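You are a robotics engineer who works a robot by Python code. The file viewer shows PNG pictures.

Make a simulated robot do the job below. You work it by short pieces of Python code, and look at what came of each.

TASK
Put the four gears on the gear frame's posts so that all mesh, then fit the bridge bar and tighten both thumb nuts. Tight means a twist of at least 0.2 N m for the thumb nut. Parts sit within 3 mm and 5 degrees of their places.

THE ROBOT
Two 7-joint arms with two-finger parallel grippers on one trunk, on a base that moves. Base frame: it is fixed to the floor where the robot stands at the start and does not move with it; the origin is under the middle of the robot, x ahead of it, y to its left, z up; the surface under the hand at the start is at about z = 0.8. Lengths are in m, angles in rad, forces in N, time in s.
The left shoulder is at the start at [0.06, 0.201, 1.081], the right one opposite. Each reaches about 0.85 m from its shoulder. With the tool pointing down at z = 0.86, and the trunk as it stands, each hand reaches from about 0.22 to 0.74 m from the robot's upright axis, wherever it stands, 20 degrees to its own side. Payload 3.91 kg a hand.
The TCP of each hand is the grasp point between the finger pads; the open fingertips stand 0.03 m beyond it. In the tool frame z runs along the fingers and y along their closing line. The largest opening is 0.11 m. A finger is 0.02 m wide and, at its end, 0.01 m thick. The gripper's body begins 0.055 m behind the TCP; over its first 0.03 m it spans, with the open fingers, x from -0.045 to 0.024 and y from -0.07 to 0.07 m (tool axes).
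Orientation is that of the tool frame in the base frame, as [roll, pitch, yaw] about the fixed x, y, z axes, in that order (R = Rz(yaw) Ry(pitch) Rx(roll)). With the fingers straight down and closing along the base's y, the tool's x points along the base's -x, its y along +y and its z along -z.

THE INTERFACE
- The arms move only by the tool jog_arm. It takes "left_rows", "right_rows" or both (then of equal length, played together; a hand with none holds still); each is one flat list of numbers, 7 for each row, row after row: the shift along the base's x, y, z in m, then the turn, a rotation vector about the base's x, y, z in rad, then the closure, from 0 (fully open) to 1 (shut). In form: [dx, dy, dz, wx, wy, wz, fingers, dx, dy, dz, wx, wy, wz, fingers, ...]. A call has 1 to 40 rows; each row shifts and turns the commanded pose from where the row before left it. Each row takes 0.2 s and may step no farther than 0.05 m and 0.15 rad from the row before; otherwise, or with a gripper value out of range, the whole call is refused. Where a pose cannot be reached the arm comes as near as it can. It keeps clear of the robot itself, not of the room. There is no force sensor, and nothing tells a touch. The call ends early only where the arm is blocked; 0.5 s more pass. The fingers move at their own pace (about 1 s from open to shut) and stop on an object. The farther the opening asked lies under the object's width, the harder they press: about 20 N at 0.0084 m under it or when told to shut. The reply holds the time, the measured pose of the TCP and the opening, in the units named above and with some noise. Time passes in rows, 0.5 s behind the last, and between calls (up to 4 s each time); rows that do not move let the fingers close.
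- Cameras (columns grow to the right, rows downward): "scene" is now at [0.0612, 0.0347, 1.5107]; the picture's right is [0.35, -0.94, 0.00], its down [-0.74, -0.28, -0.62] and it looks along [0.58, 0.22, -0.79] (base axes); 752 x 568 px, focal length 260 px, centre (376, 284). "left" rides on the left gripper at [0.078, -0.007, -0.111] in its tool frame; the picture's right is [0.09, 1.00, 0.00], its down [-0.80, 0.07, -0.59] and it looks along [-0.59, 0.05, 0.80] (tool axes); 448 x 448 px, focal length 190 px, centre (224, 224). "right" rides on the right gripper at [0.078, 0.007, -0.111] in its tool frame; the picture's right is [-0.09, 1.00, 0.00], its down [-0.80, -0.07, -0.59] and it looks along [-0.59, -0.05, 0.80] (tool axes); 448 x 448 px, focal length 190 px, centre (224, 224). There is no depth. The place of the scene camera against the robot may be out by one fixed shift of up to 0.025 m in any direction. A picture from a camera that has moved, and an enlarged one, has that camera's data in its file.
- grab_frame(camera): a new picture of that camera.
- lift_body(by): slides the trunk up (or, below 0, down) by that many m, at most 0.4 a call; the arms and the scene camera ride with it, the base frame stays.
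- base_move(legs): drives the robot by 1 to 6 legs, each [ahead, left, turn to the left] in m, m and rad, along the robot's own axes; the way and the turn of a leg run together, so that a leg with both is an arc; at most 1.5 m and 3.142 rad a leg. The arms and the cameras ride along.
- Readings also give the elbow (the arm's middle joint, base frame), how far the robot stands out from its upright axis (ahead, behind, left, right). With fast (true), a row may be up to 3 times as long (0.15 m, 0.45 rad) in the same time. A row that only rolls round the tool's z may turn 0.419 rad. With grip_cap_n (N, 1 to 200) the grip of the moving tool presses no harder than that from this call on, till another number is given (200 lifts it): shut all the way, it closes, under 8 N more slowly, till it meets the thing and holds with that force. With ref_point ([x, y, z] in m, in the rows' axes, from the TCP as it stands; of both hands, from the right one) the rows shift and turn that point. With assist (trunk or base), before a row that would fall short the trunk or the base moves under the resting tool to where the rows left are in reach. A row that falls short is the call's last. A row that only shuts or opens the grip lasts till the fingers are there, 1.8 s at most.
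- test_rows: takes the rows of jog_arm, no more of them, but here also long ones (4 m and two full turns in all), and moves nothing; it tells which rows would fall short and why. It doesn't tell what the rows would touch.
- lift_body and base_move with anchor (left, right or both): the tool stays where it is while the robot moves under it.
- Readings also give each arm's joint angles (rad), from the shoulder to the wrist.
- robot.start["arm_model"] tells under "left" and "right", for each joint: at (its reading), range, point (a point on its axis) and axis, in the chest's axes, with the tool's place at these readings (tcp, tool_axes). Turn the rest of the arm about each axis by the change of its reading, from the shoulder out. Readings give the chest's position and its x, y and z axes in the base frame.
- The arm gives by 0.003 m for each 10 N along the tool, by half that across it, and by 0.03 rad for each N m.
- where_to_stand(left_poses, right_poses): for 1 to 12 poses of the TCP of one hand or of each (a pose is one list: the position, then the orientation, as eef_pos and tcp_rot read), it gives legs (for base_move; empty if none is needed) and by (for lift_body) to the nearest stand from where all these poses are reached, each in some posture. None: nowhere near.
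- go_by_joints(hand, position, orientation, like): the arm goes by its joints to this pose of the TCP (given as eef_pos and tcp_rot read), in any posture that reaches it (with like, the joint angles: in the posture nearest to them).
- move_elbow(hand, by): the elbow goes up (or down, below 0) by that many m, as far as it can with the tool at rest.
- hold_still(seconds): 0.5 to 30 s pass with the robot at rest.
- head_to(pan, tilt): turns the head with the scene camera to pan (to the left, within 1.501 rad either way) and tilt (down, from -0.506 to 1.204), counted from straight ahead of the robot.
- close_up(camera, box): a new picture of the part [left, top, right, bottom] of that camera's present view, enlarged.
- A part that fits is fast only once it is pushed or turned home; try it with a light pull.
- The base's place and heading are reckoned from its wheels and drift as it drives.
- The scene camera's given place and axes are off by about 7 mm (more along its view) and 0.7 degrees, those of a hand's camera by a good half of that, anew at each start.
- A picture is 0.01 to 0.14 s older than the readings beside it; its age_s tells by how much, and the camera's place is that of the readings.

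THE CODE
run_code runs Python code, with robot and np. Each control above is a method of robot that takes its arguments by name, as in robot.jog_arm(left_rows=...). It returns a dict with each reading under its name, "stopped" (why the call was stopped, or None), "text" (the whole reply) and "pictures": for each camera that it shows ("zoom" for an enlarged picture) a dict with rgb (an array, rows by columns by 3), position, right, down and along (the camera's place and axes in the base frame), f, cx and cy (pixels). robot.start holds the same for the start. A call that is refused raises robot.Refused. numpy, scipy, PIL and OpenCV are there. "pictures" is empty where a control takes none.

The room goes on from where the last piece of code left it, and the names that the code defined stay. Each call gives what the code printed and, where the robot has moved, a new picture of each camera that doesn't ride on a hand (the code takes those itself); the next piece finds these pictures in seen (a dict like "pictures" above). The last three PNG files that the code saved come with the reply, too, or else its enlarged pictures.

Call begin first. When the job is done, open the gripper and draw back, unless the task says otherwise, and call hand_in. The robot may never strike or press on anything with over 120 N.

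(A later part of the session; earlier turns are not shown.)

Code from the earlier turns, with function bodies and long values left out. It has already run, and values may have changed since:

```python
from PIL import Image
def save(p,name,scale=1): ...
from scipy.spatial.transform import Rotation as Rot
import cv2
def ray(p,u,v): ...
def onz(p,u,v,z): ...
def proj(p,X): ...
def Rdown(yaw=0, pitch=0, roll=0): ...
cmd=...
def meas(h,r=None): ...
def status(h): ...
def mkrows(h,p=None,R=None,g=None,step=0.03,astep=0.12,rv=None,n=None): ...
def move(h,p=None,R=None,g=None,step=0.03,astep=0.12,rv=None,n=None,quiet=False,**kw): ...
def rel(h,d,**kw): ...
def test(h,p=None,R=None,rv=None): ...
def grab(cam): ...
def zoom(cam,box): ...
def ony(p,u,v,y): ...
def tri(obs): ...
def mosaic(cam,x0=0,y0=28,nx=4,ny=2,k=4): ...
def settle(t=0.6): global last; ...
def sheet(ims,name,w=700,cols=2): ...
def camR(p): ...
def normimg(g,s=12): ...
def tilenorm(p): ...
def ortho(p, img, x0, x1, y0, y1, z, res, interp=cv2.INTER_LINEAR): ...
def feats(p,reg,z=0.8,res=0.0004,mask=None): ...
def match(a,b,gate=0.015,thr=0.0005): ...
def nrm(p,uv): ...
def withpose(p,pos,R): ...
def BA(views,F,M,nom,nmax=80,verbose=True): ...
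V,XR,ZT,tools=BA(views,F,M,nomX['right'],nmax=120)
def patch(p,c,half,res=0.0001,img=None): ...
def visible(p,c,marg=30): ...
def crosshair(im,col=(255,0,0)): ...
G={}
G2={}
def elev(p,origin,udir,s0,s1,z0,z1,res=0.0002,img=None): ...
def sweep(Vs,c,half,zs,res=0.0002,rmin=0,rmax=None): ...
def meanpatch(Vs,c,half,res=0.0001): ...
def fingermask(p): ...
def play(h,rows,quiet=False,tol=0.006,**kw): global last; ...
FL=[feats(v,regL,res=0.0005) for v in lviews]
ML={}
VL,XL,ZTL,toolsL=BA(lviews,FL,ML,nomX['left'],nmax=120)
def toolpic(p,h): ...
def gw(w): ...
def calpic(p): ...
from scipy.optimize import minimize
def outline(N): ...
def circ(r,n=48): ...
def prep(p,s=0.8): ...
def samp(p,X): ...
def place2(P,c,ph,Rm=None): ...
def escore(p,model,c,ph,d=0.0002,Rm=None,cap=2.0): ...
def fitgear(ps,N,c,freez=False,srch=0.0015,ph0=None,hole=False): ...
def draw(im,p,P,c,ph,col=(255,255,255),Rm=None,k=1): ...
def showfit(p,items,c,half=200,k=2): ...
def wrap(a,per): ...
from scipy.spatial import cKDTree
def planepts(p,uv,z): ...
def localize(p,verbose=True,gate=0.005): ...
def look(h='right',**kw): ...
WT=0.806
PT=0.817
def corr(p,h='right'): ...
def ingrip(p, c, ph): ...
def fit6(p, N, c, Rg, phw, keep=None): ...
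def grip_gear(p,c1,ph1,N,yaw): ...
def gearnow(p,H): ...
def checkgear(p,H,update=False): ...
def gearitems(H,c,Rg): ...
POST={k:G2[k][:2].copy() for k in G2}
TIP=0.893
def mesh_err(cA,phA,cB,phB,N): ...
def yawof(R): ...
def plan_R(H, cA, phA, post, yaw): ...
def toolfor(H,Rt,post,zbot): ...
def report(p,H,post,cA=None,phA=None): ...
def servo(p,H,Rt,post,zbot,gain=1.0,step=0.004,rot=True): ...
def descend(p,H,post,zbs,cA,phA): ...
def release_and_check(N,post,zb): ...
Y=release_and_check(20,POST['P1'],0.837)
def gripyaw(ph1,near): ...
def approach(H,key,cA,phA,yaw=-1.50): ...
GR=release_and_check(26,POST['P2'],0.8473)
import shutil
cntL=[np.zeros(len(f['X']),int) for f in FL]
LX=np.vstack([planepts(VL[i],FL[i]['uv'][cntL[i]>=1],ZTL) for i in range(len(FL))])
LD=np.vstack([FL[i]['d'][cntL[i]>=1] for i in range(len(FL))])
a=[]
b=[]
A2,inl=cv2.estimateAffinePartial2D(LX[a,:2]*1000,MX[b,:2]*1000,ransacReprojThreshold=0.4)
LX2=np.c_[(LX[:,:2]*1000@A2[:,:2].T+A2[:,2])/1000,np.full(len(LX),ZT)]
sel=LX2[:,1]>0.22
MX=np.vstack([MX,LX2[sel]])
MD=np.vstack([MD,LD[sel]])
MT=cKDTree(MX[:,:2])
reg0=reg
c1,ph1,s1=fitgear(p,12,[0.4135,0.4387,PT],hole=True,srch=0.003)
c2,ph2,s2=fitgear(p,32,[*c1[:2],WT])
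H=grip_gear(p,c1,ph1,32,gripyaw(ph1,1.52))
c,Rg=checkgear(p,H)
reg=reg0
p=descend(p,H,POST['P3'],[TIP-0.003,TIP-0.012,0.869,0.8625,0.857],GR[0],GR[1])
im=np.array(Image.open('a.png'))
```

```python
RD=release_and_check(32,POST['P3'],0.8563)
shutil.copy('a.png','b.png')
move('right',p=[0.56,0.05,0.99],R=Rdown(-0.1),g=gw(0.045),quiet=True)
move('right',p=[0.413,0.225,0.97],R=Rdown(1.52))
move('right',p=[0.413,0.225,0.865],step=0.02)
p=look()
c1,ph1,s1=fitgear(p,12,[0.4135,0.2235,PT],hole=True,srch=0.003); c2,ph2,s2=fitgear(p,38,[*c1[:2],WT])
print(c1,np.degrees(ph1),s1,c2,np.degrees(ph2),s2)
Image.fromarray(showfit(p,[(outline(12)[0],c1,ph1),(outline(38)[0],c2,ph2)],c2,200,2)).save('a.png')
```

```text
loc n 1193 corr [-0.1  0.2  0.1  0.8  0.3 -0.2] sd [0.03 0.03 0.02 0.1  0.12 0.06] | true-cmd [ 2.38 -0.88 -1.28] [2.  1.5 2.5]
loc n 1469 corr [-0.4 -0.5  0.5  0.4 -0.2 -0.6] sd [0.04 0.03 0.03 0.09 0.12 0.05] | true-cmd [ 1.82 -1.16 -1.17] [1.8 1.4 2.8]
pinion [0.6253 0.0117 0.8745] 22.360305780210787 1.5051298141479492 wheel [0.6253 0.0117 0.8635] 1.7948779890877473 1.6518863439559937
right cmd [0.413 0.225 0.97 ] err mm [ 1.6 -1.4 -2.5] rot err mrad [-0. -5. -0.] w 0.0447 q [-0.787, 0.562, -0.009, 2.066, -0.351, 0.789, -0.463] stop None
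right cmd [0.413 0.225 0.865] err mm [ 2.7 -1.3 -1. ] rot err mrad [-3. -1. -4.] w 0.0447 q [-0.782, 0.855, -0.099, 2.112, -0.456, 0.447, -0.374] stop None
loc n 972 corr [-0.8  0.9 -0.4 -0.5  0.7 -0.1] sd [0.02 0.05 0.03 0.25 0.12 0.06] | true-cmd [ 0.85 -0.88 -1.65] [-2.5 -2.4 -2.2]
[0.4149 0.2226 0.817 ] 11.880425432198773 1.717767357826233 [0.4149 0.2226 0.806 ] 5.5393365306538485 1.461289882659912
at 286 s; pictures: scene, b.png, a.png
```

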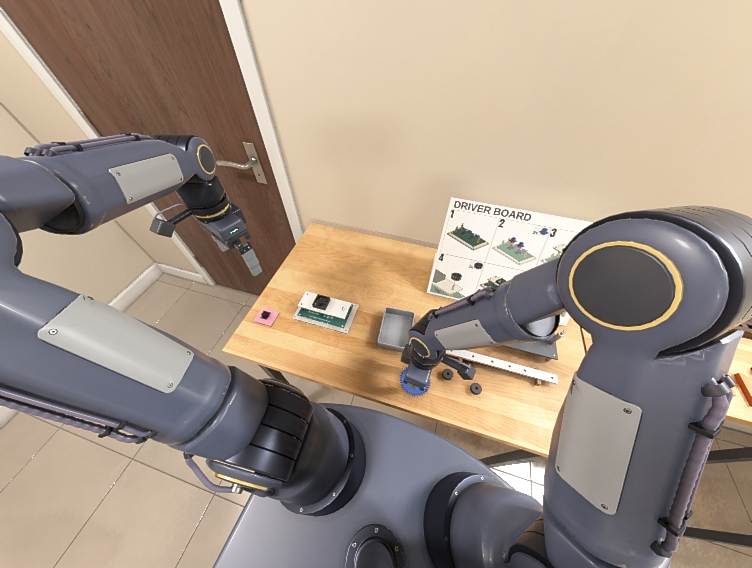

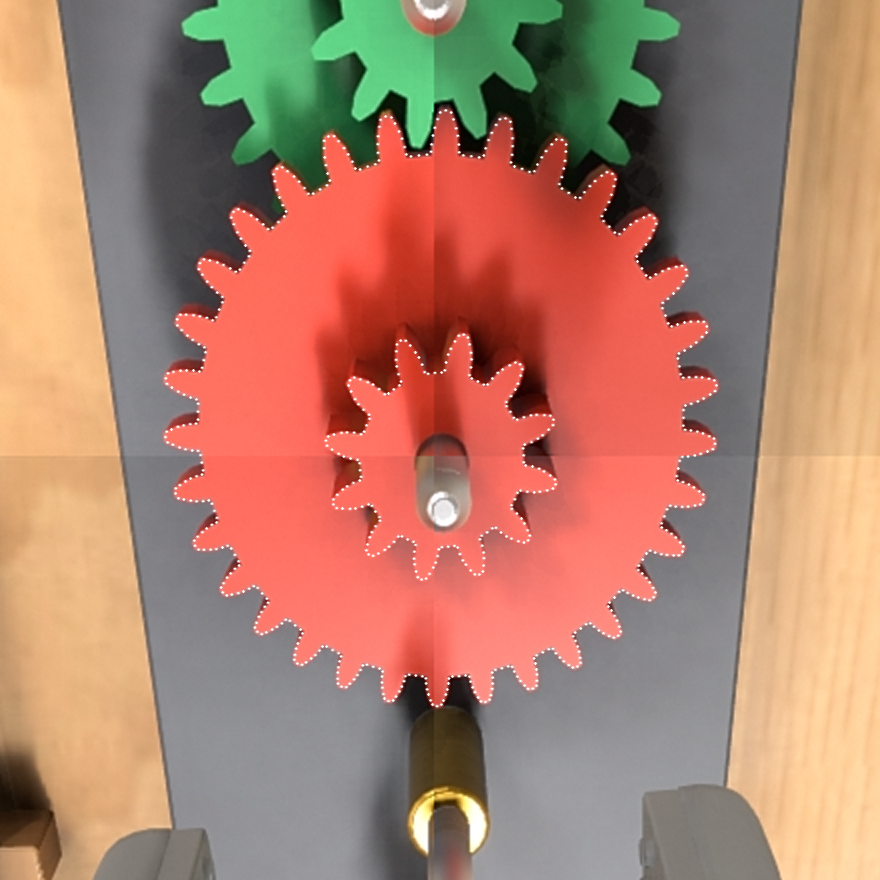

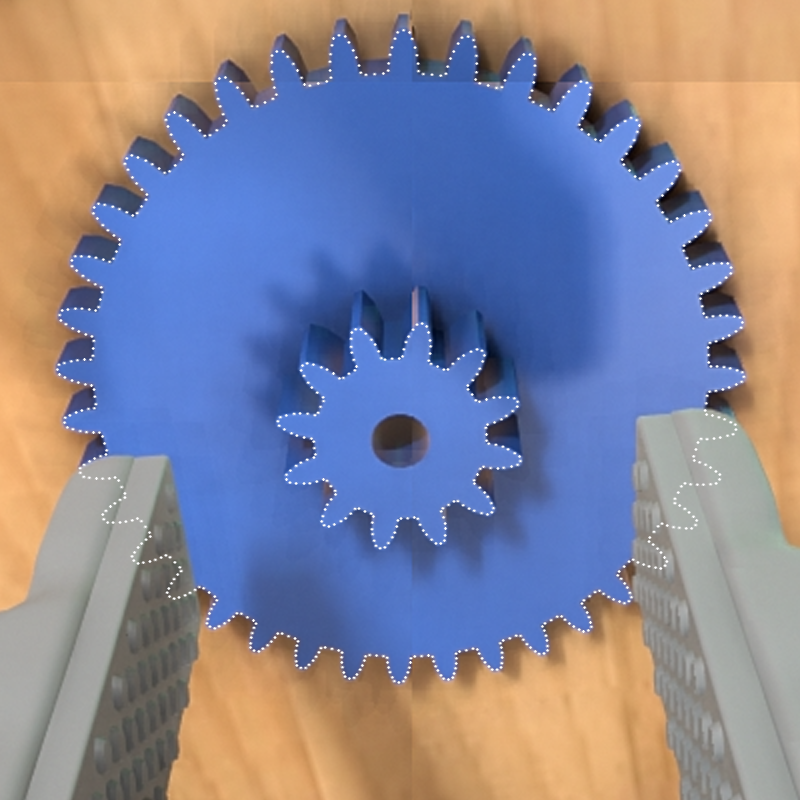

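```python
H=grip_gear(p,c1,ph1,38,gripyaw(ph1,1.52))
rel('right',[0,0,0.02],step=0.006,quiet=True); rel('right',[0,0,0.12],step=0.02)
p=look(); c,Rg=checkgear(p,H)
assert np.linalg.norm(c-gearnow(p,H)[0])<0.001
move('right',p=[0.54,0.04,0.995],R=Rdown(-0.1),quiet=True)
p,Rt=approach(H,'P4',RD[0],RD[1])
```

```text
loc n 857 corr [-0.7  0.7 -0.2 -0.6  1.  -0.8] sd [0.02 0.05 0.03 0.29 0.14 0.07] | true-cmd [ 0.71 -1.14 -1.22] [-4.6 -4.8 -0.7]
right cmd [0.4142 0.2237 0.8392] err mm [ 1.3 -1.6 -1.6] rot err mrad [-3. -4.  1.] w 0.0257 q [-0.777, 0.934, -0.126, 2.105, -0.478, 0.368, -0.363] stop None
loc n 697 corr [ 0.3  0.9 -0.1  0.1  1.1 -0.2] sd [0.02 0.05 0.03 0.34 0.15 0.08] | true-cmd [ 0.92 -1.3  -1.61] [-2.6 -1.9 -0.4]
right cmd [0.4142 0.2237 0.8392] err mm [ 1.3 -1.6 -1.6] rot err mrad [-3. -4.  1.] w 0.0257 q [-0.775, 0.934, -0.126, 2.105, -0.478, 0.368, -0.363] stop None
gripped: pinion [0.4153 0.2228 0.817 ] 11.821036905706288 1.5303140878677368 wheel [0.4152 0.2227 0.806 ] 5.550466774507792 1.329152226448059
6dof [-0.0146 -0.1405  0.2525] [0.2413 1.4422 0.2421] 1.390545129776001
in tool [-0.323  -0.1481 20.6077] axis in tool [   0.1444    0.4992 -999.9999]
right cmd [0.4142 0.2237 0.9792] err mm [ 2.2 -1.4 -1. ] rot err mrad [-2. -3.  1.] w 0.0257 q [-0.759, 0.539, 0.021, 2.053, -0.351, 0.833, -0.468] stop None
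loc n 1678 corr [-0.7  0.6 -0.  -0.6  0.7 -0.9] sd [0.03 0.04 0.03 0.14 0.12 0.03] | true-cmd [ 1.19 -1.09 -1.23] [-3.1 -1.  -0.7]
slip mm [ 0.01  0.01 -0.04] mrad [-0.4  1.6  0.2] score 1.36
right cmd [ 0.628  -0.0366  0.9456] err mm [ 3.  -1.1 -2.4] rot err mrad [ 0.  9. -2.] w 0.0257 q [-0.436, 0.782, -0.74, 1.555, 0.187, 0.922, 1.182] stop None
loc n 1446 corr [-0.5  0.7 -0.1  0.1  0.2 -0.5] sd [0.03 0.03 0.03 0.09 0.11 0.05] | true-cmd [ 2.28 -0.75 -1.56] [ 0.9  8.  -1.6]
slip mm [ 0.01 -0.05 -0.22] mrad [-0.7 -1.3  0.3] score 1.39
bottom off mm [0.97 0.98] top off [1.11 0.97] zbot 0.9054 tilt [ 8.  -0.9] mesh err mm -0.06
previous pinion [0.6253 0.0117 0.8745] 0.17716819892398158 1.630101203918457
loc n 1464 corr [ 0.1  0.1 -0.7  0.7 -0.6 -1.3] sd [0.03 0.03 0.03 0.09 0.11 0.06] | true-cmd [ 2.49 -1.06 -1.3 ] [ 4.4  8.8 -3.2]
bottom off mm [ 0.17 -0.17] top off [ 0.19 -0.24] zbot 0.9013 tilt [ 0.9 -3.5] mesh err mm -0.06
loc n 1385 corr [ 0.6 -0.6 -1.1  1.2  0.2 -0.8] sd [0.03 0.04 0.04 0.13 0.13 0.08] | true-cmd [ 1.83 -1.22 -1.45] [ 4.3  8.8 -3.3]
bottom off mm [-0.67 -0.1 ] top off [-0.66 -0.16] zbot 0.8978 tilt [ 0.8 -3.5] mesh err mm -0.07
loc n 1459 corr [ 0.2 -0.1 -0.6  0.6 -0.6 -1.3] sd [0.03 0.03 0.02 0.09 0.11 0.05] | true-cmd [ 2.23 -1.51 -1.44] [ 4.4  8.8 -3.3]
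bottom off mm [ 0.19 -0.28] top off [ 0.2  -0.34] zbot 0.8960 tilt [ 0.9 -3.6] mesh err mm -0.07
loc n 1463 corr [-0.6 -0.2 -0.   0.5 -0.  -1.5] sd [0.03 0.03 0.02 0.09 0.11 0.05] | true-cmd [ 2.37 -1.46 -1.16] [ 4.4  8.9 -3.3]
bottom off mm [0.18 0.01] top off [ 0.2  -0.05] zbot 0.8953 tilt [ 0.9 -3.5] mesh err mm -0.07
at 306 s; pictures: scene, a.png
```

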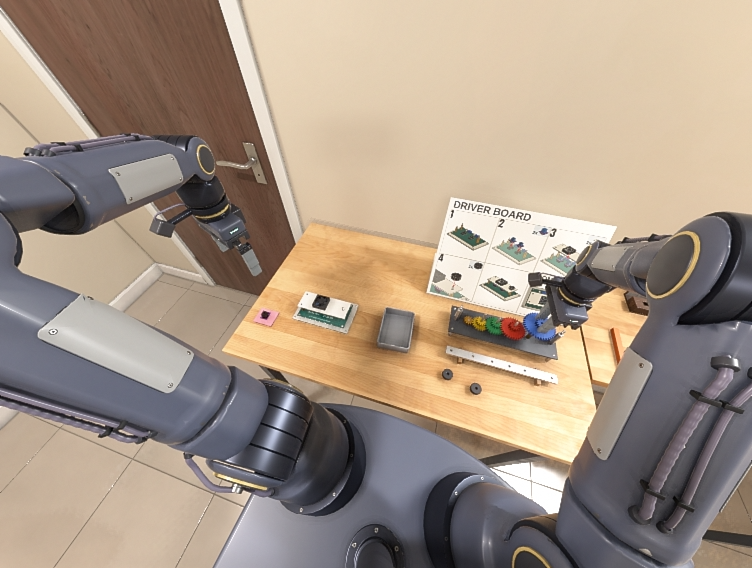

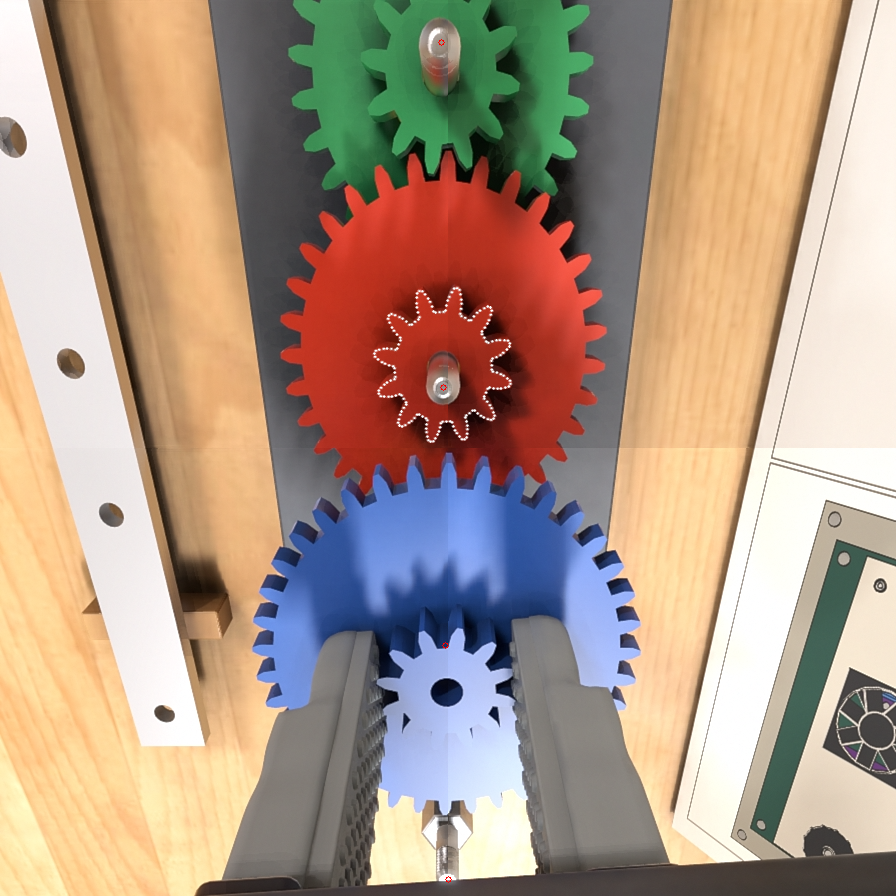

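```python
p=descend(p,H,POST['P4'],[TIP-0.003,0.878,0.8715,0.866],RD[0],RD[1])
im=np.array(Image.open('a.png')); Image.fromarray(im[:,-1680:]).save('a.png')
```

```text
loc n 1367 corr [ 0.7  0.3 -0.1 -0.2 -0.1 -1. ] sd [0.03 0.04 0.03 0.12 0.11 0.08] | true-cmd [ 2.45 -1.34 -1.89] [ 3.7  9.2 -3.2]
bottom off mm [0.15 0.13] top off [0.18 0.08] zbot 0.8893 tilt [ 1.2 -2.8] mesh err mm -0.06
slip mm [-0.01  0.   -0.11] mrad [-0.5 -0.5 -0.1] score 1.42
loc n 1442 corr [ 0.3  0.6  0.1  0.4  0.2 -1. ] sd [0.03 0.03 0.02 0.09 0.1  0.06] | true-cmd [ 2.28 -1.22 -1.93] [ 3.4  8.8 -3.3]
bottom off mm [-0.09  0.2 ] top off [-0.07  0.16] zbot 0.8780 tilt [ 0.8 -2.6] mesh err mm -0.07
slip mm [-0.01 -0.04 -0.2 ] mrad [-1.7 -0.6 -0.3] score 1.44
loc n 1316 corr [-0.3  1.1  0.1 -0.8 -0.2 -0.9] sd [0.03 0.03 0.02 0.1  0.11 0.06] | true-cmd [ 2.2  -1.14 -1.81] [ 3.5  8.8 -3.3]
bottom off mm [-0.13  0.21] top off [-0.11  0.16] zbot 0.8716 tilt [ 0.9 -2.6] mesh err mm -0.07
slip mm [-0.01 -0.04 -0.14] mrad [-1.2 -1.  -0.2] score 1.44
loc n 1248 corr [ 0.2  0.9 -0.3 -0.4 -0.3 -1.9] sd [0.03 0.04 0.04 0.14 0.12 0.1 ] | true-cmd [ 2.17 -1.02 -2.45] [ 3.2  8.6 -3. ]
bottom off mm [-0.09  0.24] top off [-0.08  0.2 ] zbot 0.8654 tilt [ 0.6 -2.4] mesh err mm -0.06
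slip mm [-0.01  0.   -0.07] mrad [-1.5 -0.  -0.1] score 1.42
at 313 s; pictures: scene, a.png
```

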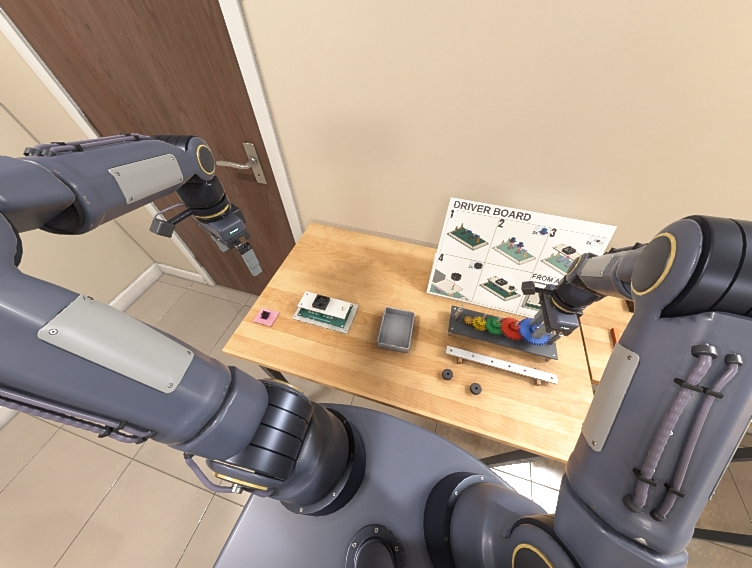

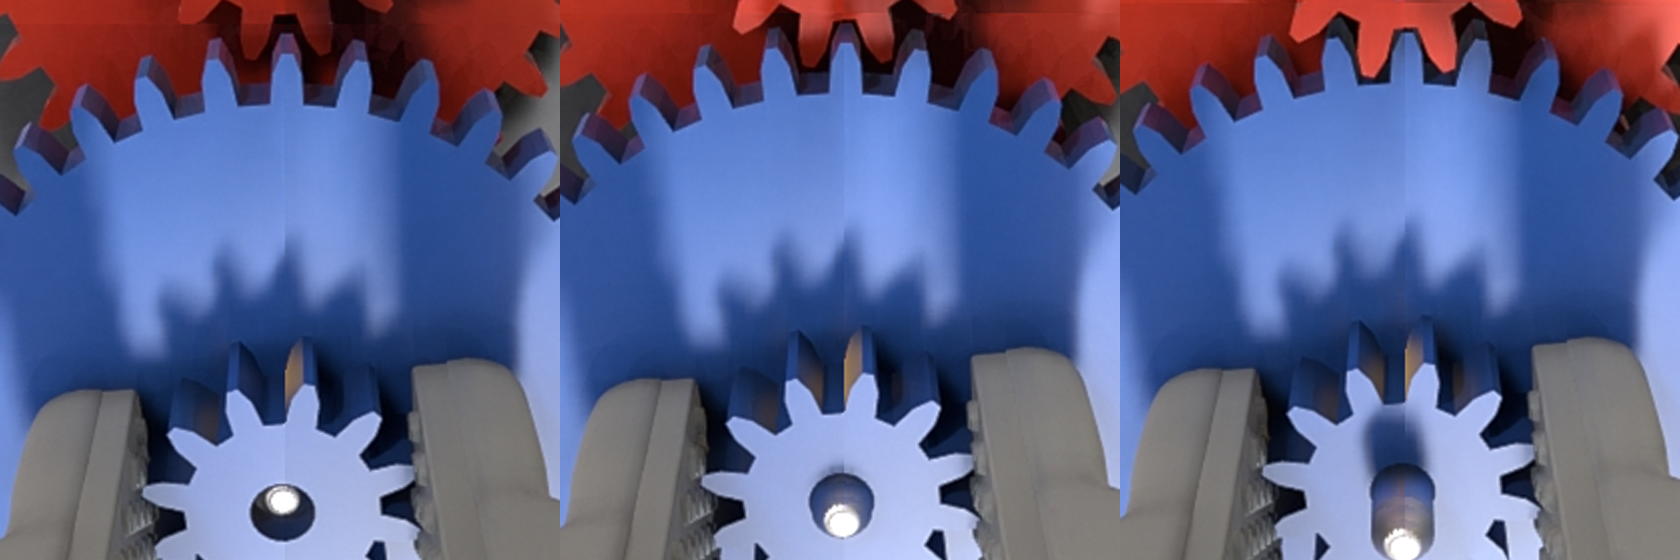

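```python
BL=release_and_check(38,POST['P4'],0.8653)
shutil.copy('a.png','b.png')
SV={'SR':[],'SL':[]}
move('right',p=[0.633,-0.12,0.96],quiet=True); SV['SR'].append(look())
move('right',p=[0.64,-0.097,0.96],R=Rdown(0),quiet=True); SV['SR'].append(look())
move('right',p=[0.63,-0.075,0.96],R=Rdown(1.57),quiet=True); SV['SR'].append(look())
move('right',p=[0.615,0.18,0.96],R=Rdown(1.57),quiet=True); SV['SL'].append(look())
move('right',p=[0.625,0.16,0.96],R=Rdown(0),quiet=True); SV['SL'].append(look())
move('right',p=[0.615,0.135,0.96],R=Rdown(-1.5),quiet=True); SV['SL'].append(look())
rows=[]
for k in ('SL','SR'):
    rows.append(np.hstack([crosshair(patch(v,[*G2[k][:2],z],0.01,0.00008)) for z in (0.905,0.887) for v in SV[k]]))
Image.fromarray(np.vstack(rows)).save('a.png')
```

```text
loc n 1334 corr [-0.5  0.2 -0.4  0.3 -1.2 -0. ] sd [0.03 0.04 0.03 0.11 0.12 0.07] | true-cmd [ 2.54 -1.   -1.66] [ 2.1  9.7 -3.1]
loc n 1369 corr [-1.   0.   0.2  0.3 -0.3 -0.6] sd [0.04 0.04 0.03 0.12 0.12 0.06] | true-cmd [ 2.27 -1.51 -1.54] [ 2.3  9.4 -3.2]
pinion [ 0.6288 -0.0385  0.883 ] 23.439934040192227 1.550401210784912 wheel [ 0.6288 -0.0383  0.8724] 7.672072623130197 1.589996576309204
loc n 1452 corr [-0.9 -0.1  0.   1.4 -0.2 -1.6] sd [0.04 0.05 0.03 0.15 0.12 0.07] | true-cmd [ 2.47 -1.64 -1.2 ] [ 2.4  9.5 -3.2]
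loc n 474 corr [-1.3  0.1 -0.1 -0.7 -0.3  0.1] sd [0.09 0.06 0.03 0.18 0.31 0.07] | true-cmd [ 1.85 -1.73 -1.51] [-4.5  3.1  0.1]
loc n 1530 corr [-0.2  0.2  0.1  0.  -1.4  0.3] sd [0.03 0.03 0.02 0.1  0.12 0.04] | true-cmd [ 2.82 -1.48 -2.18] [-3.8 -3.7 -0.1]
loc n 1579 corr [ 0.   0.2 -0.2  0.1  0.1  0.7] sd [0.03 0.03 0.02 0.11 0.09 0.05] | true-cmd [ 2.35 -0.48 -1.2 ] [-4.7 -3.8 -0.1]
loc n 1361 corr [-0.2  0.8 -0.4  0.  -1.2 -1.1] sd [0.04 0.02 0.02 0.07 0.15 0.04] | true-cmd [ 2.51 -0.19 -1.53] [-4.9  6.5  2.9]
loc n 1533 corr [-0.2  0.9  0.   1.  -0.2  0.4] sd [0.03 0.03 0.02 0.08 0.11 0.04] | true-cmd [ 1.98 -0.07 -1.72] [-0.7  5.7  2.7]
at 338 s; pictures: scene, b.png, a.png
```

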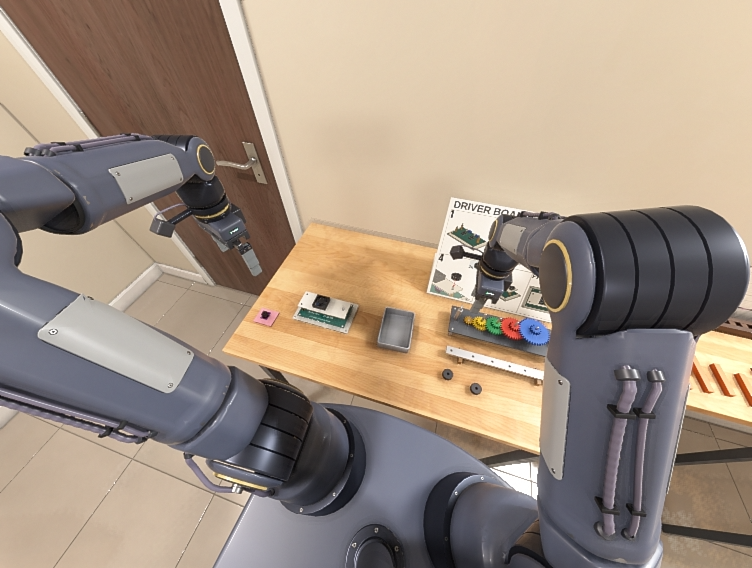

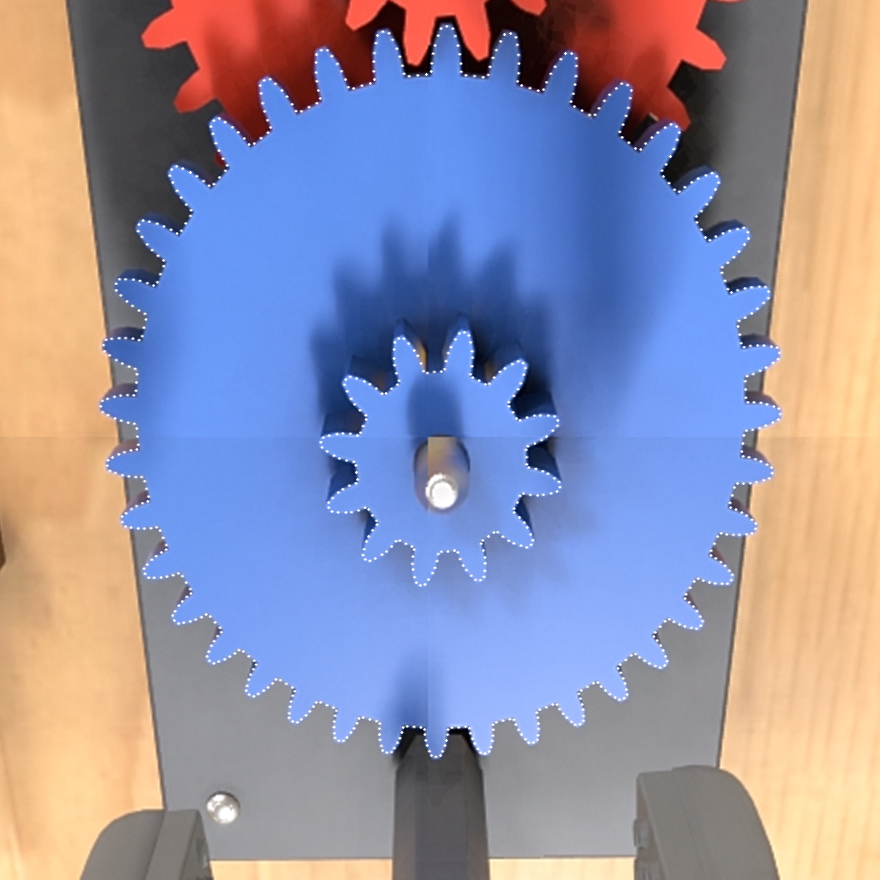

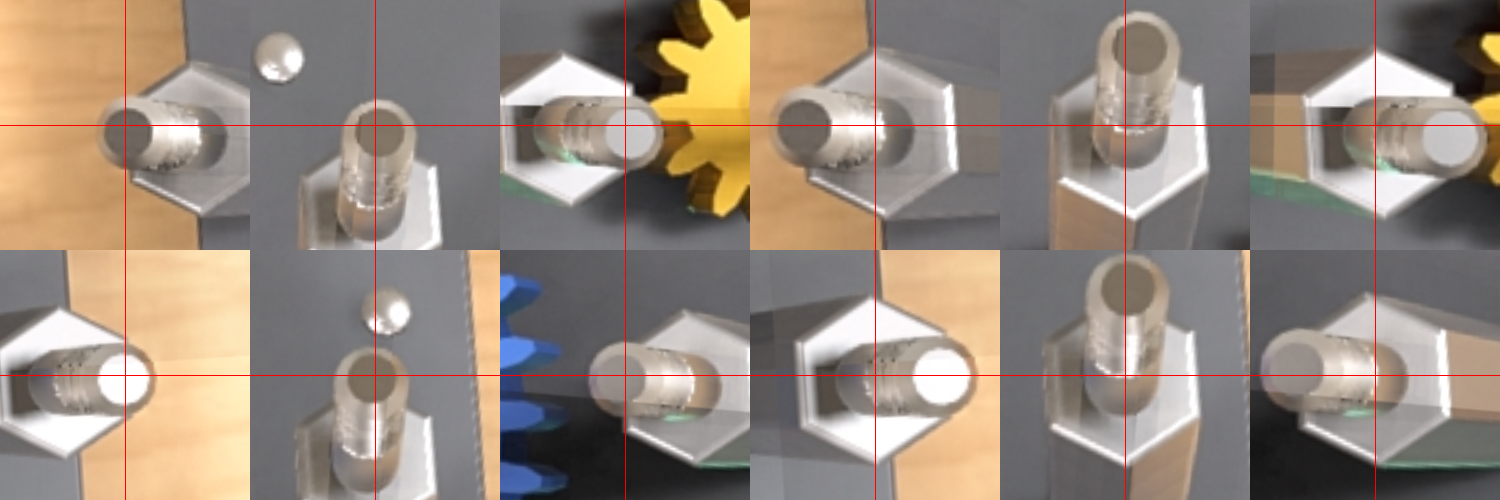

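```python
POST['SL']=np.array([0.6151,0.15925]); POST['SR']=np.array([0.6327,-0.0966])
POST['P1']=Y[0][:2]*0.5+POST['P1']*0.5; POST['P2']=GR[0][:2]*0.7+POST['P2']*0.3; POST['P3']=RD[0][:2]*0.7+POST['P3']*0.3; POST['P4']=BL[0][:2]*0.5+POST['P4']*0.5
keys=['SL','P1','P2','P3','P4','SR']
pts=np.array([POST[k] for k in keys]); FC=(pts[0]+pts[-1])/2; FU=np.linalg.svd(pts-pts.mean(0))[2][0]; FU*=np.sign(FU[1]); FN=np.array([FU[1],-FU[0]])
print('frame centre',FC,'dir',FU,'along',(pts-FC)@FU*1000,'across',(pts-FC)@FN*1000)
BT=0.823
G['h6']=np.array([0.5378,-0.1047,BT])
hs=[]
for k in ['h6','h5','h4','h3','h2','h1']:
    c=np.array([*G[k][:2],BT]); Vb=[v for v in V+SV['SL']+SV['SR'] if visible(v,c,60)]
    c,_,s=fitgear(Vb,circ(0.0034),c,freez=True,srch=0.001,ph0=0) if False else (None,None,None)
def fitcirc(ps,r,c,freez=True,srch=0.001):
    m=circ(r); c=np.array(c,float)
    st=np.arange(-srch,srch+1e-9,0.0003)
    _,dx,dy=max((sum(escore(p,m,c+[dx,dy,0],0,0.0003) for p in ps),dx,dy) for dx in st for dy in st)
    f=lambda x:-sum(escore(p,m,c+[x[0]*1e-3,x[1]*1e-3,x[2]*1e-3*freez],0,cap=3) for p in ps)
    x0=np.array([dx*1e3,dy*1e3,0]); o=minimize(f,x0,method='Nelder-Mead',options=dict(initial_simplex=np.vstack([x0,x0+0.2*np.eye(3)]),xatol=0.01,fatol=1e-4))
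    return c+o.x*1e-3*[1,1,freez],-o.fun/len(ps)
for k in ['h6','h5','h4','h3','h2','h1']:
    c=np.array([*G[k][:2],BT]); Vb=[v for v in V if visible(v,c,60)]
    c,s=fitcirc(Vb,0.00335,c); hs.append(c); print(k,c*1000,s,len(Vb))
hs=np.array(hs); BC=(hs[0]+hs[-1])/2; BU=(hs[0]-hs[-1])[:2]; BU/=np.linalg.norm(BU)
HS=(hs[:,:2]-BC[:2])@BU; print(BC,BU,HS*1000,(hs[:,:2]-BC[:2])@[BU[1],-BU[0]]*1000)
move('right',p=[0.54,0.04,0.98],R=Rdown(-0.1),quiet=True)
move('right',p=[0.45,0.03,0.93],R=Rdown(0.068,-0.7))
settle(); p=localize(mosaic('right',y0=0,ny=3)); save(p,'a.png',0.8)
```

```text
frame centre [0.6239 0.0313] dir [-0.0686  0.9976] along [ 128.2273   62.2058   24.3331  -19.7648  -70.0508 -128.2273] across [-0.005   0.1542  0.0865  0.0877  0.1273  0.005 ]
h6 [ 537.9028 -104.1427  823.1143] 2.517202377319336 8
h5 [533.3394 -38.2005 823.1575] 2.8573701646592884 9
h4 [530.7292  -0.2112 823.2356] 2.904245376586914 11
h3 [527.6655  43.7096 823.1598] 2.7984301249186196 12
h2 [524.2345  93.6939 823.1441] 2.7749547958374023 10
h1 [520.2181 151.6838 823.0339] 2.565672344631619 9
[0.5291 0.0238 0.8231] [ 0.069  -0.9976] [ 128.2185   62.1187   24.0398  -19.9877  -70.0896 -128.2185] [-0.      0.005  -0.0109  0.0166 -0.0076 -0.    ]
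OFF time_s: 342.6
left_eef_pos: [0.448, 0.6786, 1.0777]
left_tcp_rot: [-3.141, -0.004, 2.839]
left_gripper_width: 0.1097
left_joint angles: [1.709, 0.159, 1.26, 1.689, -0.489, 1.276, -0.649]
left_elbow: [0.1654, 0.5746, 1.3772]
right_eef_pos: [0.4566, 0.0307, 0.9313]
right_tcp_rot: [-3.136, 0.664, -3.08]
right_gripper_width: 0.042
right_joint angles: [-1.117, 0.737, -1.157, 2.663, -0.447, -0.576, 0.583]
right_elbow: [0.274, 0.1116, 1.3834]
right hand out of reach, approached as far as the arm can: row 6 (row 6: joint 4 at its end (1 is at the shoulder); short by 0.006 m and 0.035 rad)
right joints allow a turn about the tool's z of: [4.887, -3.491]
trunk travel left (down, up): [-0.525, 0.065]
robot x, y, heading: [0.1124, 0.2123, -0.004]
stands out: [0.382, 0.287, 0.54, 0.294]
chest position: [0.1169, 0.2109, 1.0805]
chest axes: [[1.0, -0.0027, -0.001], [0.0027, 1.0, -0.001], [0.001, 0.0009, 1.0]]
head pan, tilt: [0.36, 0.906]
right cmd [0.45 0.03 0.93] err mm [6.6 0.7 1.3] rot err mrad [ -7.  36. -10.] w 0.042 q [-1.117, 0.737, -1.157, 2.663, -0.447, -0.576, 0.583] stop None
Traceback (most recent call last):
  File "code53", line 26, in <module>
    move('right',p=[0.45,0.03,0.93],R=Rdown(0.068,-0.7))
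    ~~~~^^^^^^^^^^^^^^^^^^^^^^^^^^^^^^^^^^^^^^^^^^^^^^^^
  File "code6", line 35, in move
    return play(h,mkrows(h,p,R,g,step,astep,rv,n),quiet=quiet,**kw)
  File "code21", line 18, in play
    raise RuntimeError('stopped or off the command')
RuntimeError: stopped or off the command
at 343 s; pictures: scene
```

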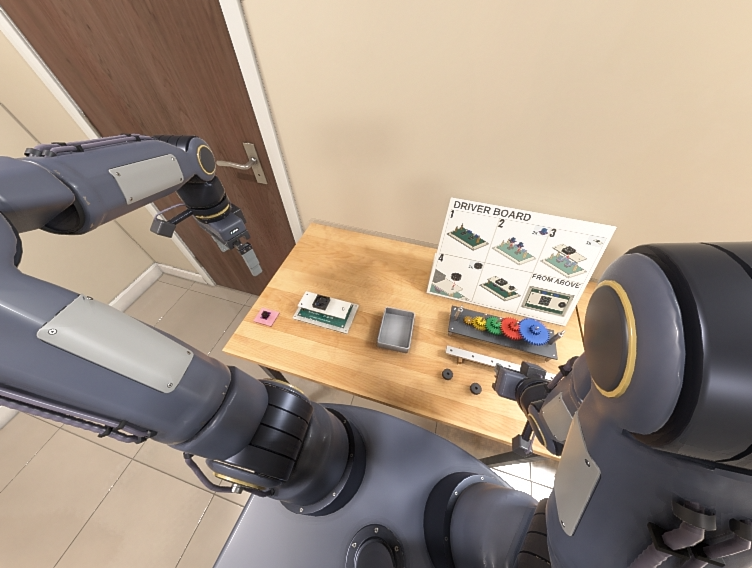

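```python
p_,R_=meas('right'); cmd['right'].update(p=p_,R=R_)
p=localize(mosaic('right',y0=0,ny=3)); save(p,'a.png',0.8)
```

```text
loc n 1514 corr [-1.   0.2 -0.6 -1.  -0.1 -1.5] sd [0.01 0.02 0.01 0.04 0.07 0.04] | true-cmd [-0.94 -0.82 -0.23] [-0.4 -0.6 -0.8]
at 343 s; pictures: a.png
```

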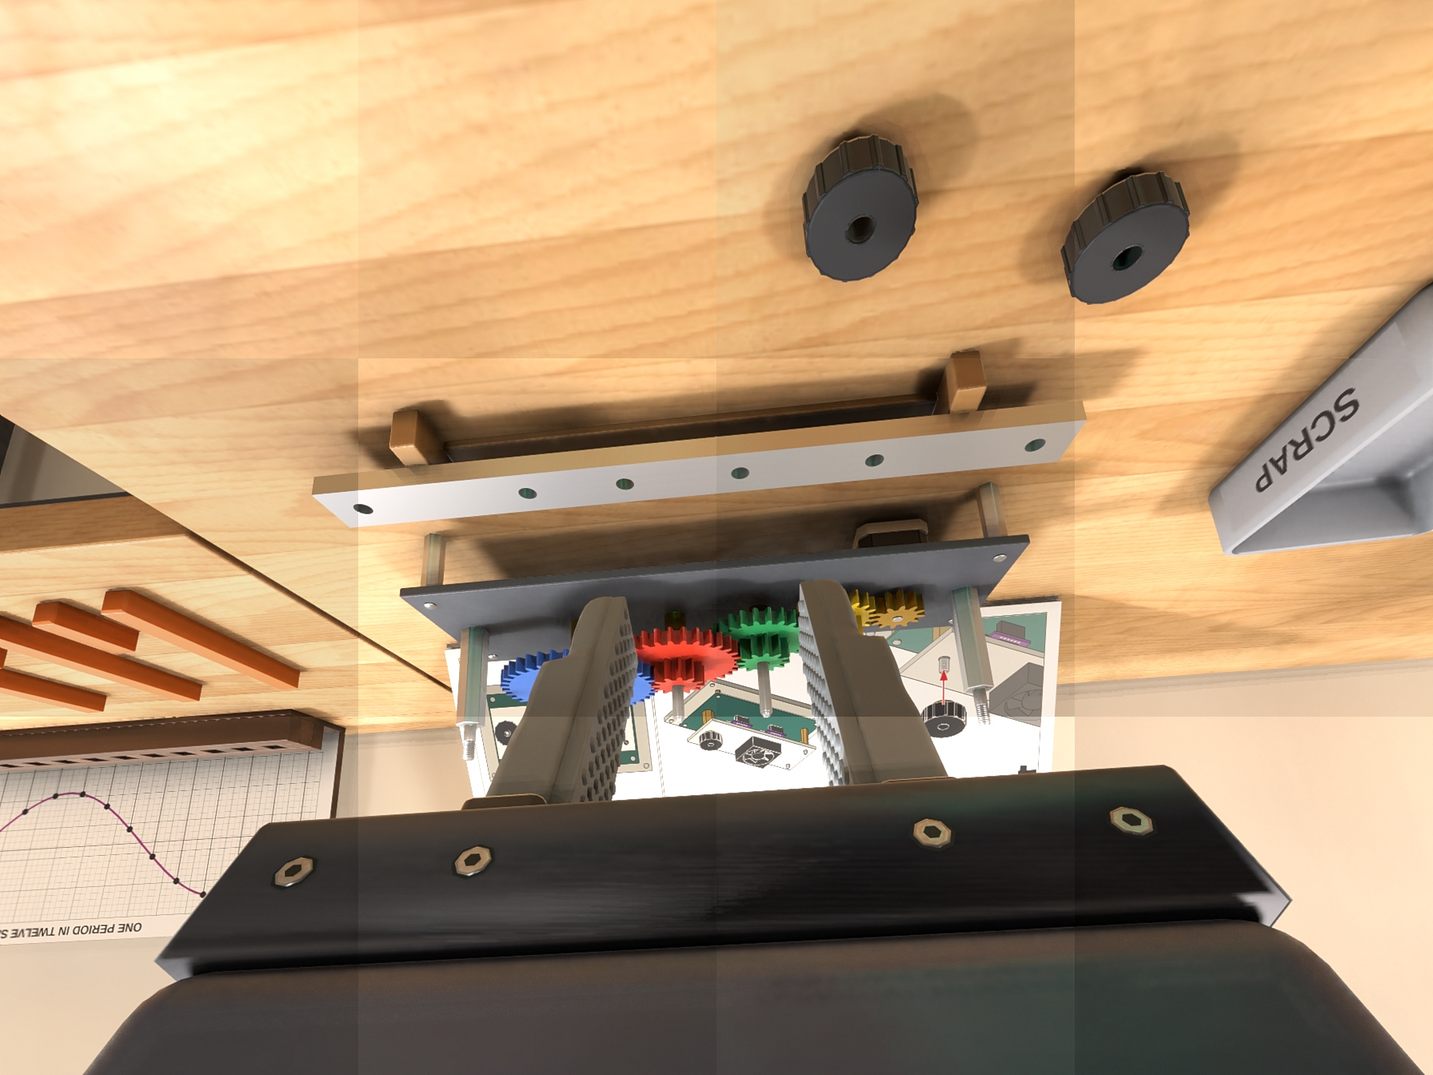

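```python
BN=np.array([-BU[1],BU[0]])  # towards +x
e=elev(p,BC[:2]-0.011*BN,BU,-0.15,0.15,0.79,0.84,res=0.0002); Image.fromarray(e).save('b.png')
move('right',p=[0.52,0.03,0.98],R=Rdown(0.068),quiet=True)
yawb=np.arctan2(-BU[1],-BU[0]); print(np.degrees(yawb))
move('right',p=[BC[0]-0.001,BC[1]+0.001,0.95],R=Rdown(yawb))
move('right',p=[BC[0]-0.001,BC[1]+0.001,0.875],step=0.015)
p=look()
def barmodel(c,Rb):
    # c: centre of the top face, Rb: bar frame (x along BU = towards hole h6, z up)
    return None
im=p['rgb'].copy()
for c in hs: draw(im,p,circ(0.0034)[0],c,0,(255,0,0))
Image.fromarray(im).resize((1434,717)).save('a.png')
```

```text
93.95444517109102
right cmd [0.5281 0.0248 0.95  ] err mm [ 1.2 -1.7  1. ] rot err mrad [-2. -2. -3.] w 0.042 q [-0.159, 0.466, -0.054, 1.965, -0.461, 0.805, -1.192] stop None
right cmd [0.5281 0.0248 0.875 ] err mm [ 1.9 -1.  -0.3] rot err mrad [-4.  0. -5.] w 0.042 q [-0.131, 0.654, -0.108, 1.991, -0.539, 0.581, -1.129] stop None
loc n 775 corr [ 0.1 -0.   0.1  0.2  1.3 -0.1] sd [0.05 0.04 0.04 0.21 0.25 0.1 ] | true-cmd [ 1.15 -1.06  0.74] [-3.3  0.2 -3. ]
at 349 s; pictures: scene, b.png, a.png
```

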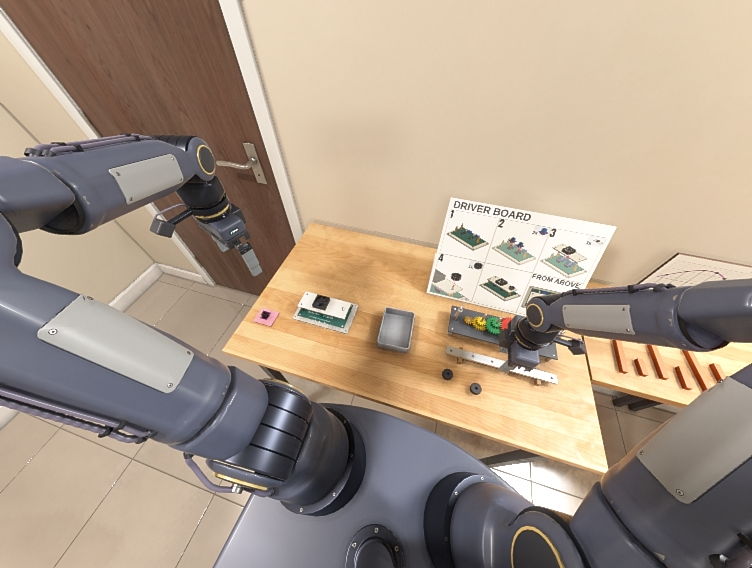

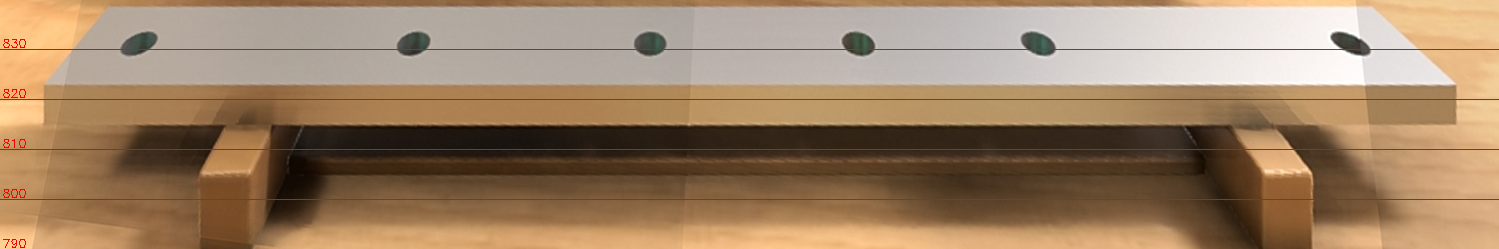

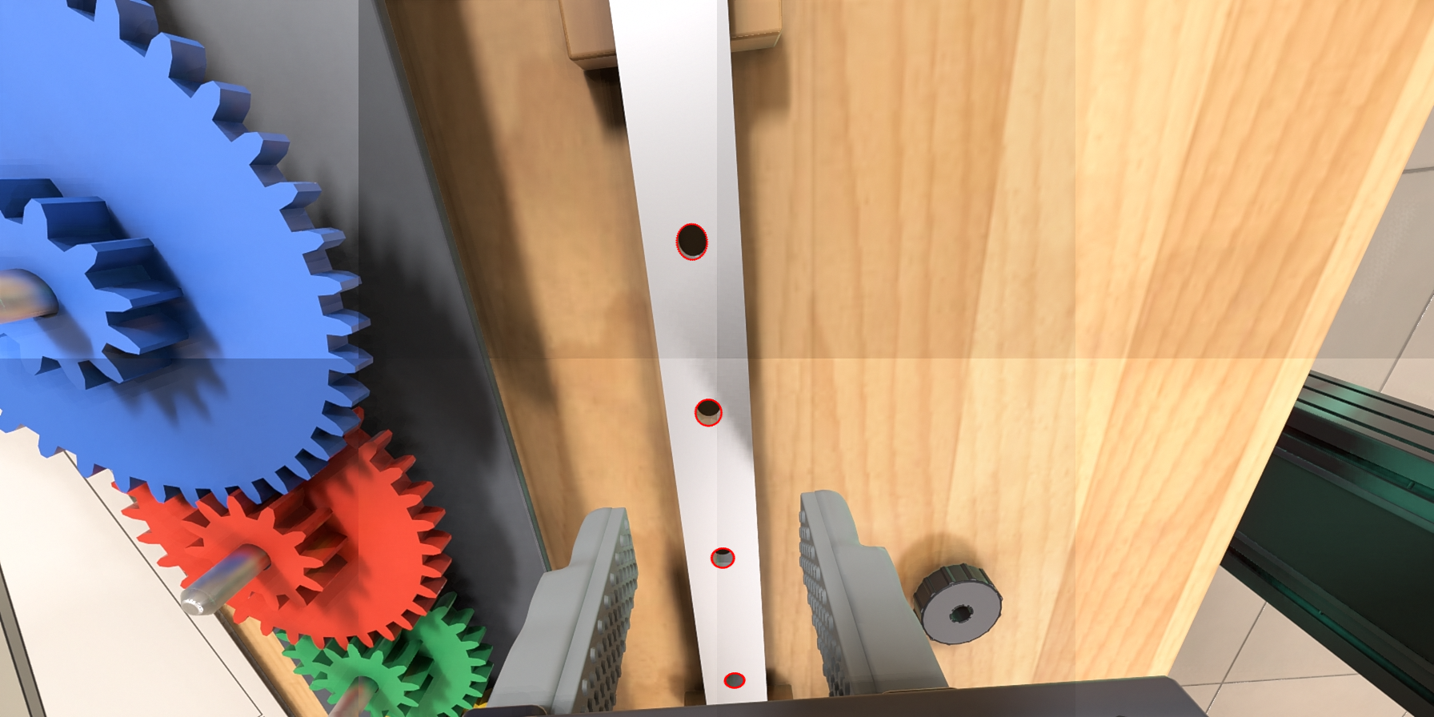

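```python
def mkbar():
    P=[];Nn=[]
    for s in HS[1:4]:
        a,b=circ(0.00335,36); P+=list(a+[s,0]); Nn+=list(b)
    for s in np.arange(0.02,0.085,0.0015):
        for sg in (1,-1): P.append([s,sg*0.01102]); Nn.append([0,sg])
    return np.array(P),np.array(Nn,float)
BM=mkbar()
def fitbar(p,c,Rb,free=6):
    def unp(x):
        x=np.r_[x,np.zeros(6-len(x))]
        return c+np.array([x[0],x[1],x[3]])*1e-3,Rot.from_rotvec(np.array([x[4]*0,0,x[2]])*1e-3/0.05)*Rb*Rot.from_rotvec([x[5]*1e-3/0.02,x[4]*1e-3/0.05,0])
    def f(x,d):
        cc,R=unp(x); return -escore(p,BM,cc,0,d=d,Rm=R.as_matrix(),cap=5)
    x=np.zeros(free)
    for s,d in ((0.5,0.0006),(0.2,0.00025),(0.1,0.0002)):
        o=minimize(f,x,args=(d,),method='Nelder-Mead',options=dict(initial_simplex=np.vstack([x,x+s*np.eye(free)]),xatol=0.003,fatol=1e-5,maxfev=3000)); x=o.x
    return (*unp(x),-o.fun)
Rb0=Rot.from_rotvec([0,0,np.arctan2(BU[1],BU[0])])
dp,dR=corr(p)
move('right',p=np.array([BC[0],BC[1],0.858])-dp,R=dR.inv()*Rdown(yawb),step=0.008,quiet=True)
p=look(); dp,dR=corr(p)
move('right',p=np.array([BC[0],BC[1],0.8435])-dp,step=0.004,quiet=True); p=look()
move('right',g=1.0,grip_cap_n=200); p=look(); status('right')
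cb,Rb,s=fitbar(p,BC,Rb0,3); print(cb-BC,(Rb*Rb0.inv()).as_rotvec()*1000,s)
cb6,Rb6,s=fitbar(p,cb,Rb,5); print((cb6-cb)*1000,(Rb6*Rb.inv()).as_rotvec()*1000,s)
P_,R_=p['tool']; HB=dict(t=R_.inv().apply(cb-P_),R=R_.inv()*Rb); print(HB['t']*1000,HB['R'].as_matrix())
rel('right',[0,0,0.01],step=0.003,quiet=True); p=look()
c,R=gearnow(p,HB); c2,R2,s=fitbar(p,c,R,5); print('slip',(c2-c)*1000,(R2*R.inv()).as_rotvec()*1000,s)
im=p['rgb'].copy(); draw(im,p,BM[0],c,0,(255,0,0),R.as_matrix()); Image.fromarray(im[:,448:1344]).save('a.png')
```

```text
loc n 670 corr [ 0.2  0.1  0.2  0.9  0.9 -0. ] sd [0.05 0.05 0.04 0.23 0.27 0.11] | true-cmd [ 0.49 -1.6   1.41] [-6.   0.2 -6.2]
loc n 548 corr [-0.5 -0.1  0.2  0.2  1.  -0.1] sd [0.04 0.05 0.05 0.27 0.3  0.13] | true-cmd [ 0.51 -0.94  1.18] [-6.4  0.1 -6.3]
right cmd [0.5286 0.0254 0.8421] err mm [ 1.3 -1.   1.8] rot err mrad [ 0.  4. -3.] w 0.0217 q [-0.113, 0.744, -0.129, 1.983, -0.567, 0.496, -1.11] stop None
loc n 591 corr [-0.1 -0.6 -0.7  0.1  0.6 -1.3] sd [0.04 0.05 0.04 0.25 0.26 0.12] | true-cmd [ 0.94 -1.81  1.02] [-0.1  4.5 -5.4]
right cmd [0.5286 0.0254 0.8421] err mm [ 1.3 -1.1  1.8] rot err mrad [ 0.  4. -3.] w 0.0217 q [-0.113, 0.744, -0.129, 1.983, -0.567, 0.496, -1.11] stop None
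[ 0.0006 -0.0005  0.    ] [ 0.      0.     -0.6106] 3.739506244659424
[-0.0079 -0.0844  0.1963] [-2.7605 -0.189  -0.0998] 3.749929904937744
[ 0.3253 -0.1691 20.038 ] [[ 1.     -0.0018 -0.0035]
 [-0.0017 -1.      0.004 ]
 [-0.0035 -0.004  -1.    ]]
loc n 627 corr [ 0.1 -0.  -0.1 -1.2 -0.1 -0.8] sd [0.04 0.05 0.04 0.24 0.27 0.12] | true-cmd [ 0.28 -1.5   0.93] [ 0.6  4.4 -5.3]
slip [-0.0242 -0.0913  0.1461] [-1.4615 -0.1002  0.0179] 3.527128219604492
at 356 s; pictures: scene, a.png
```

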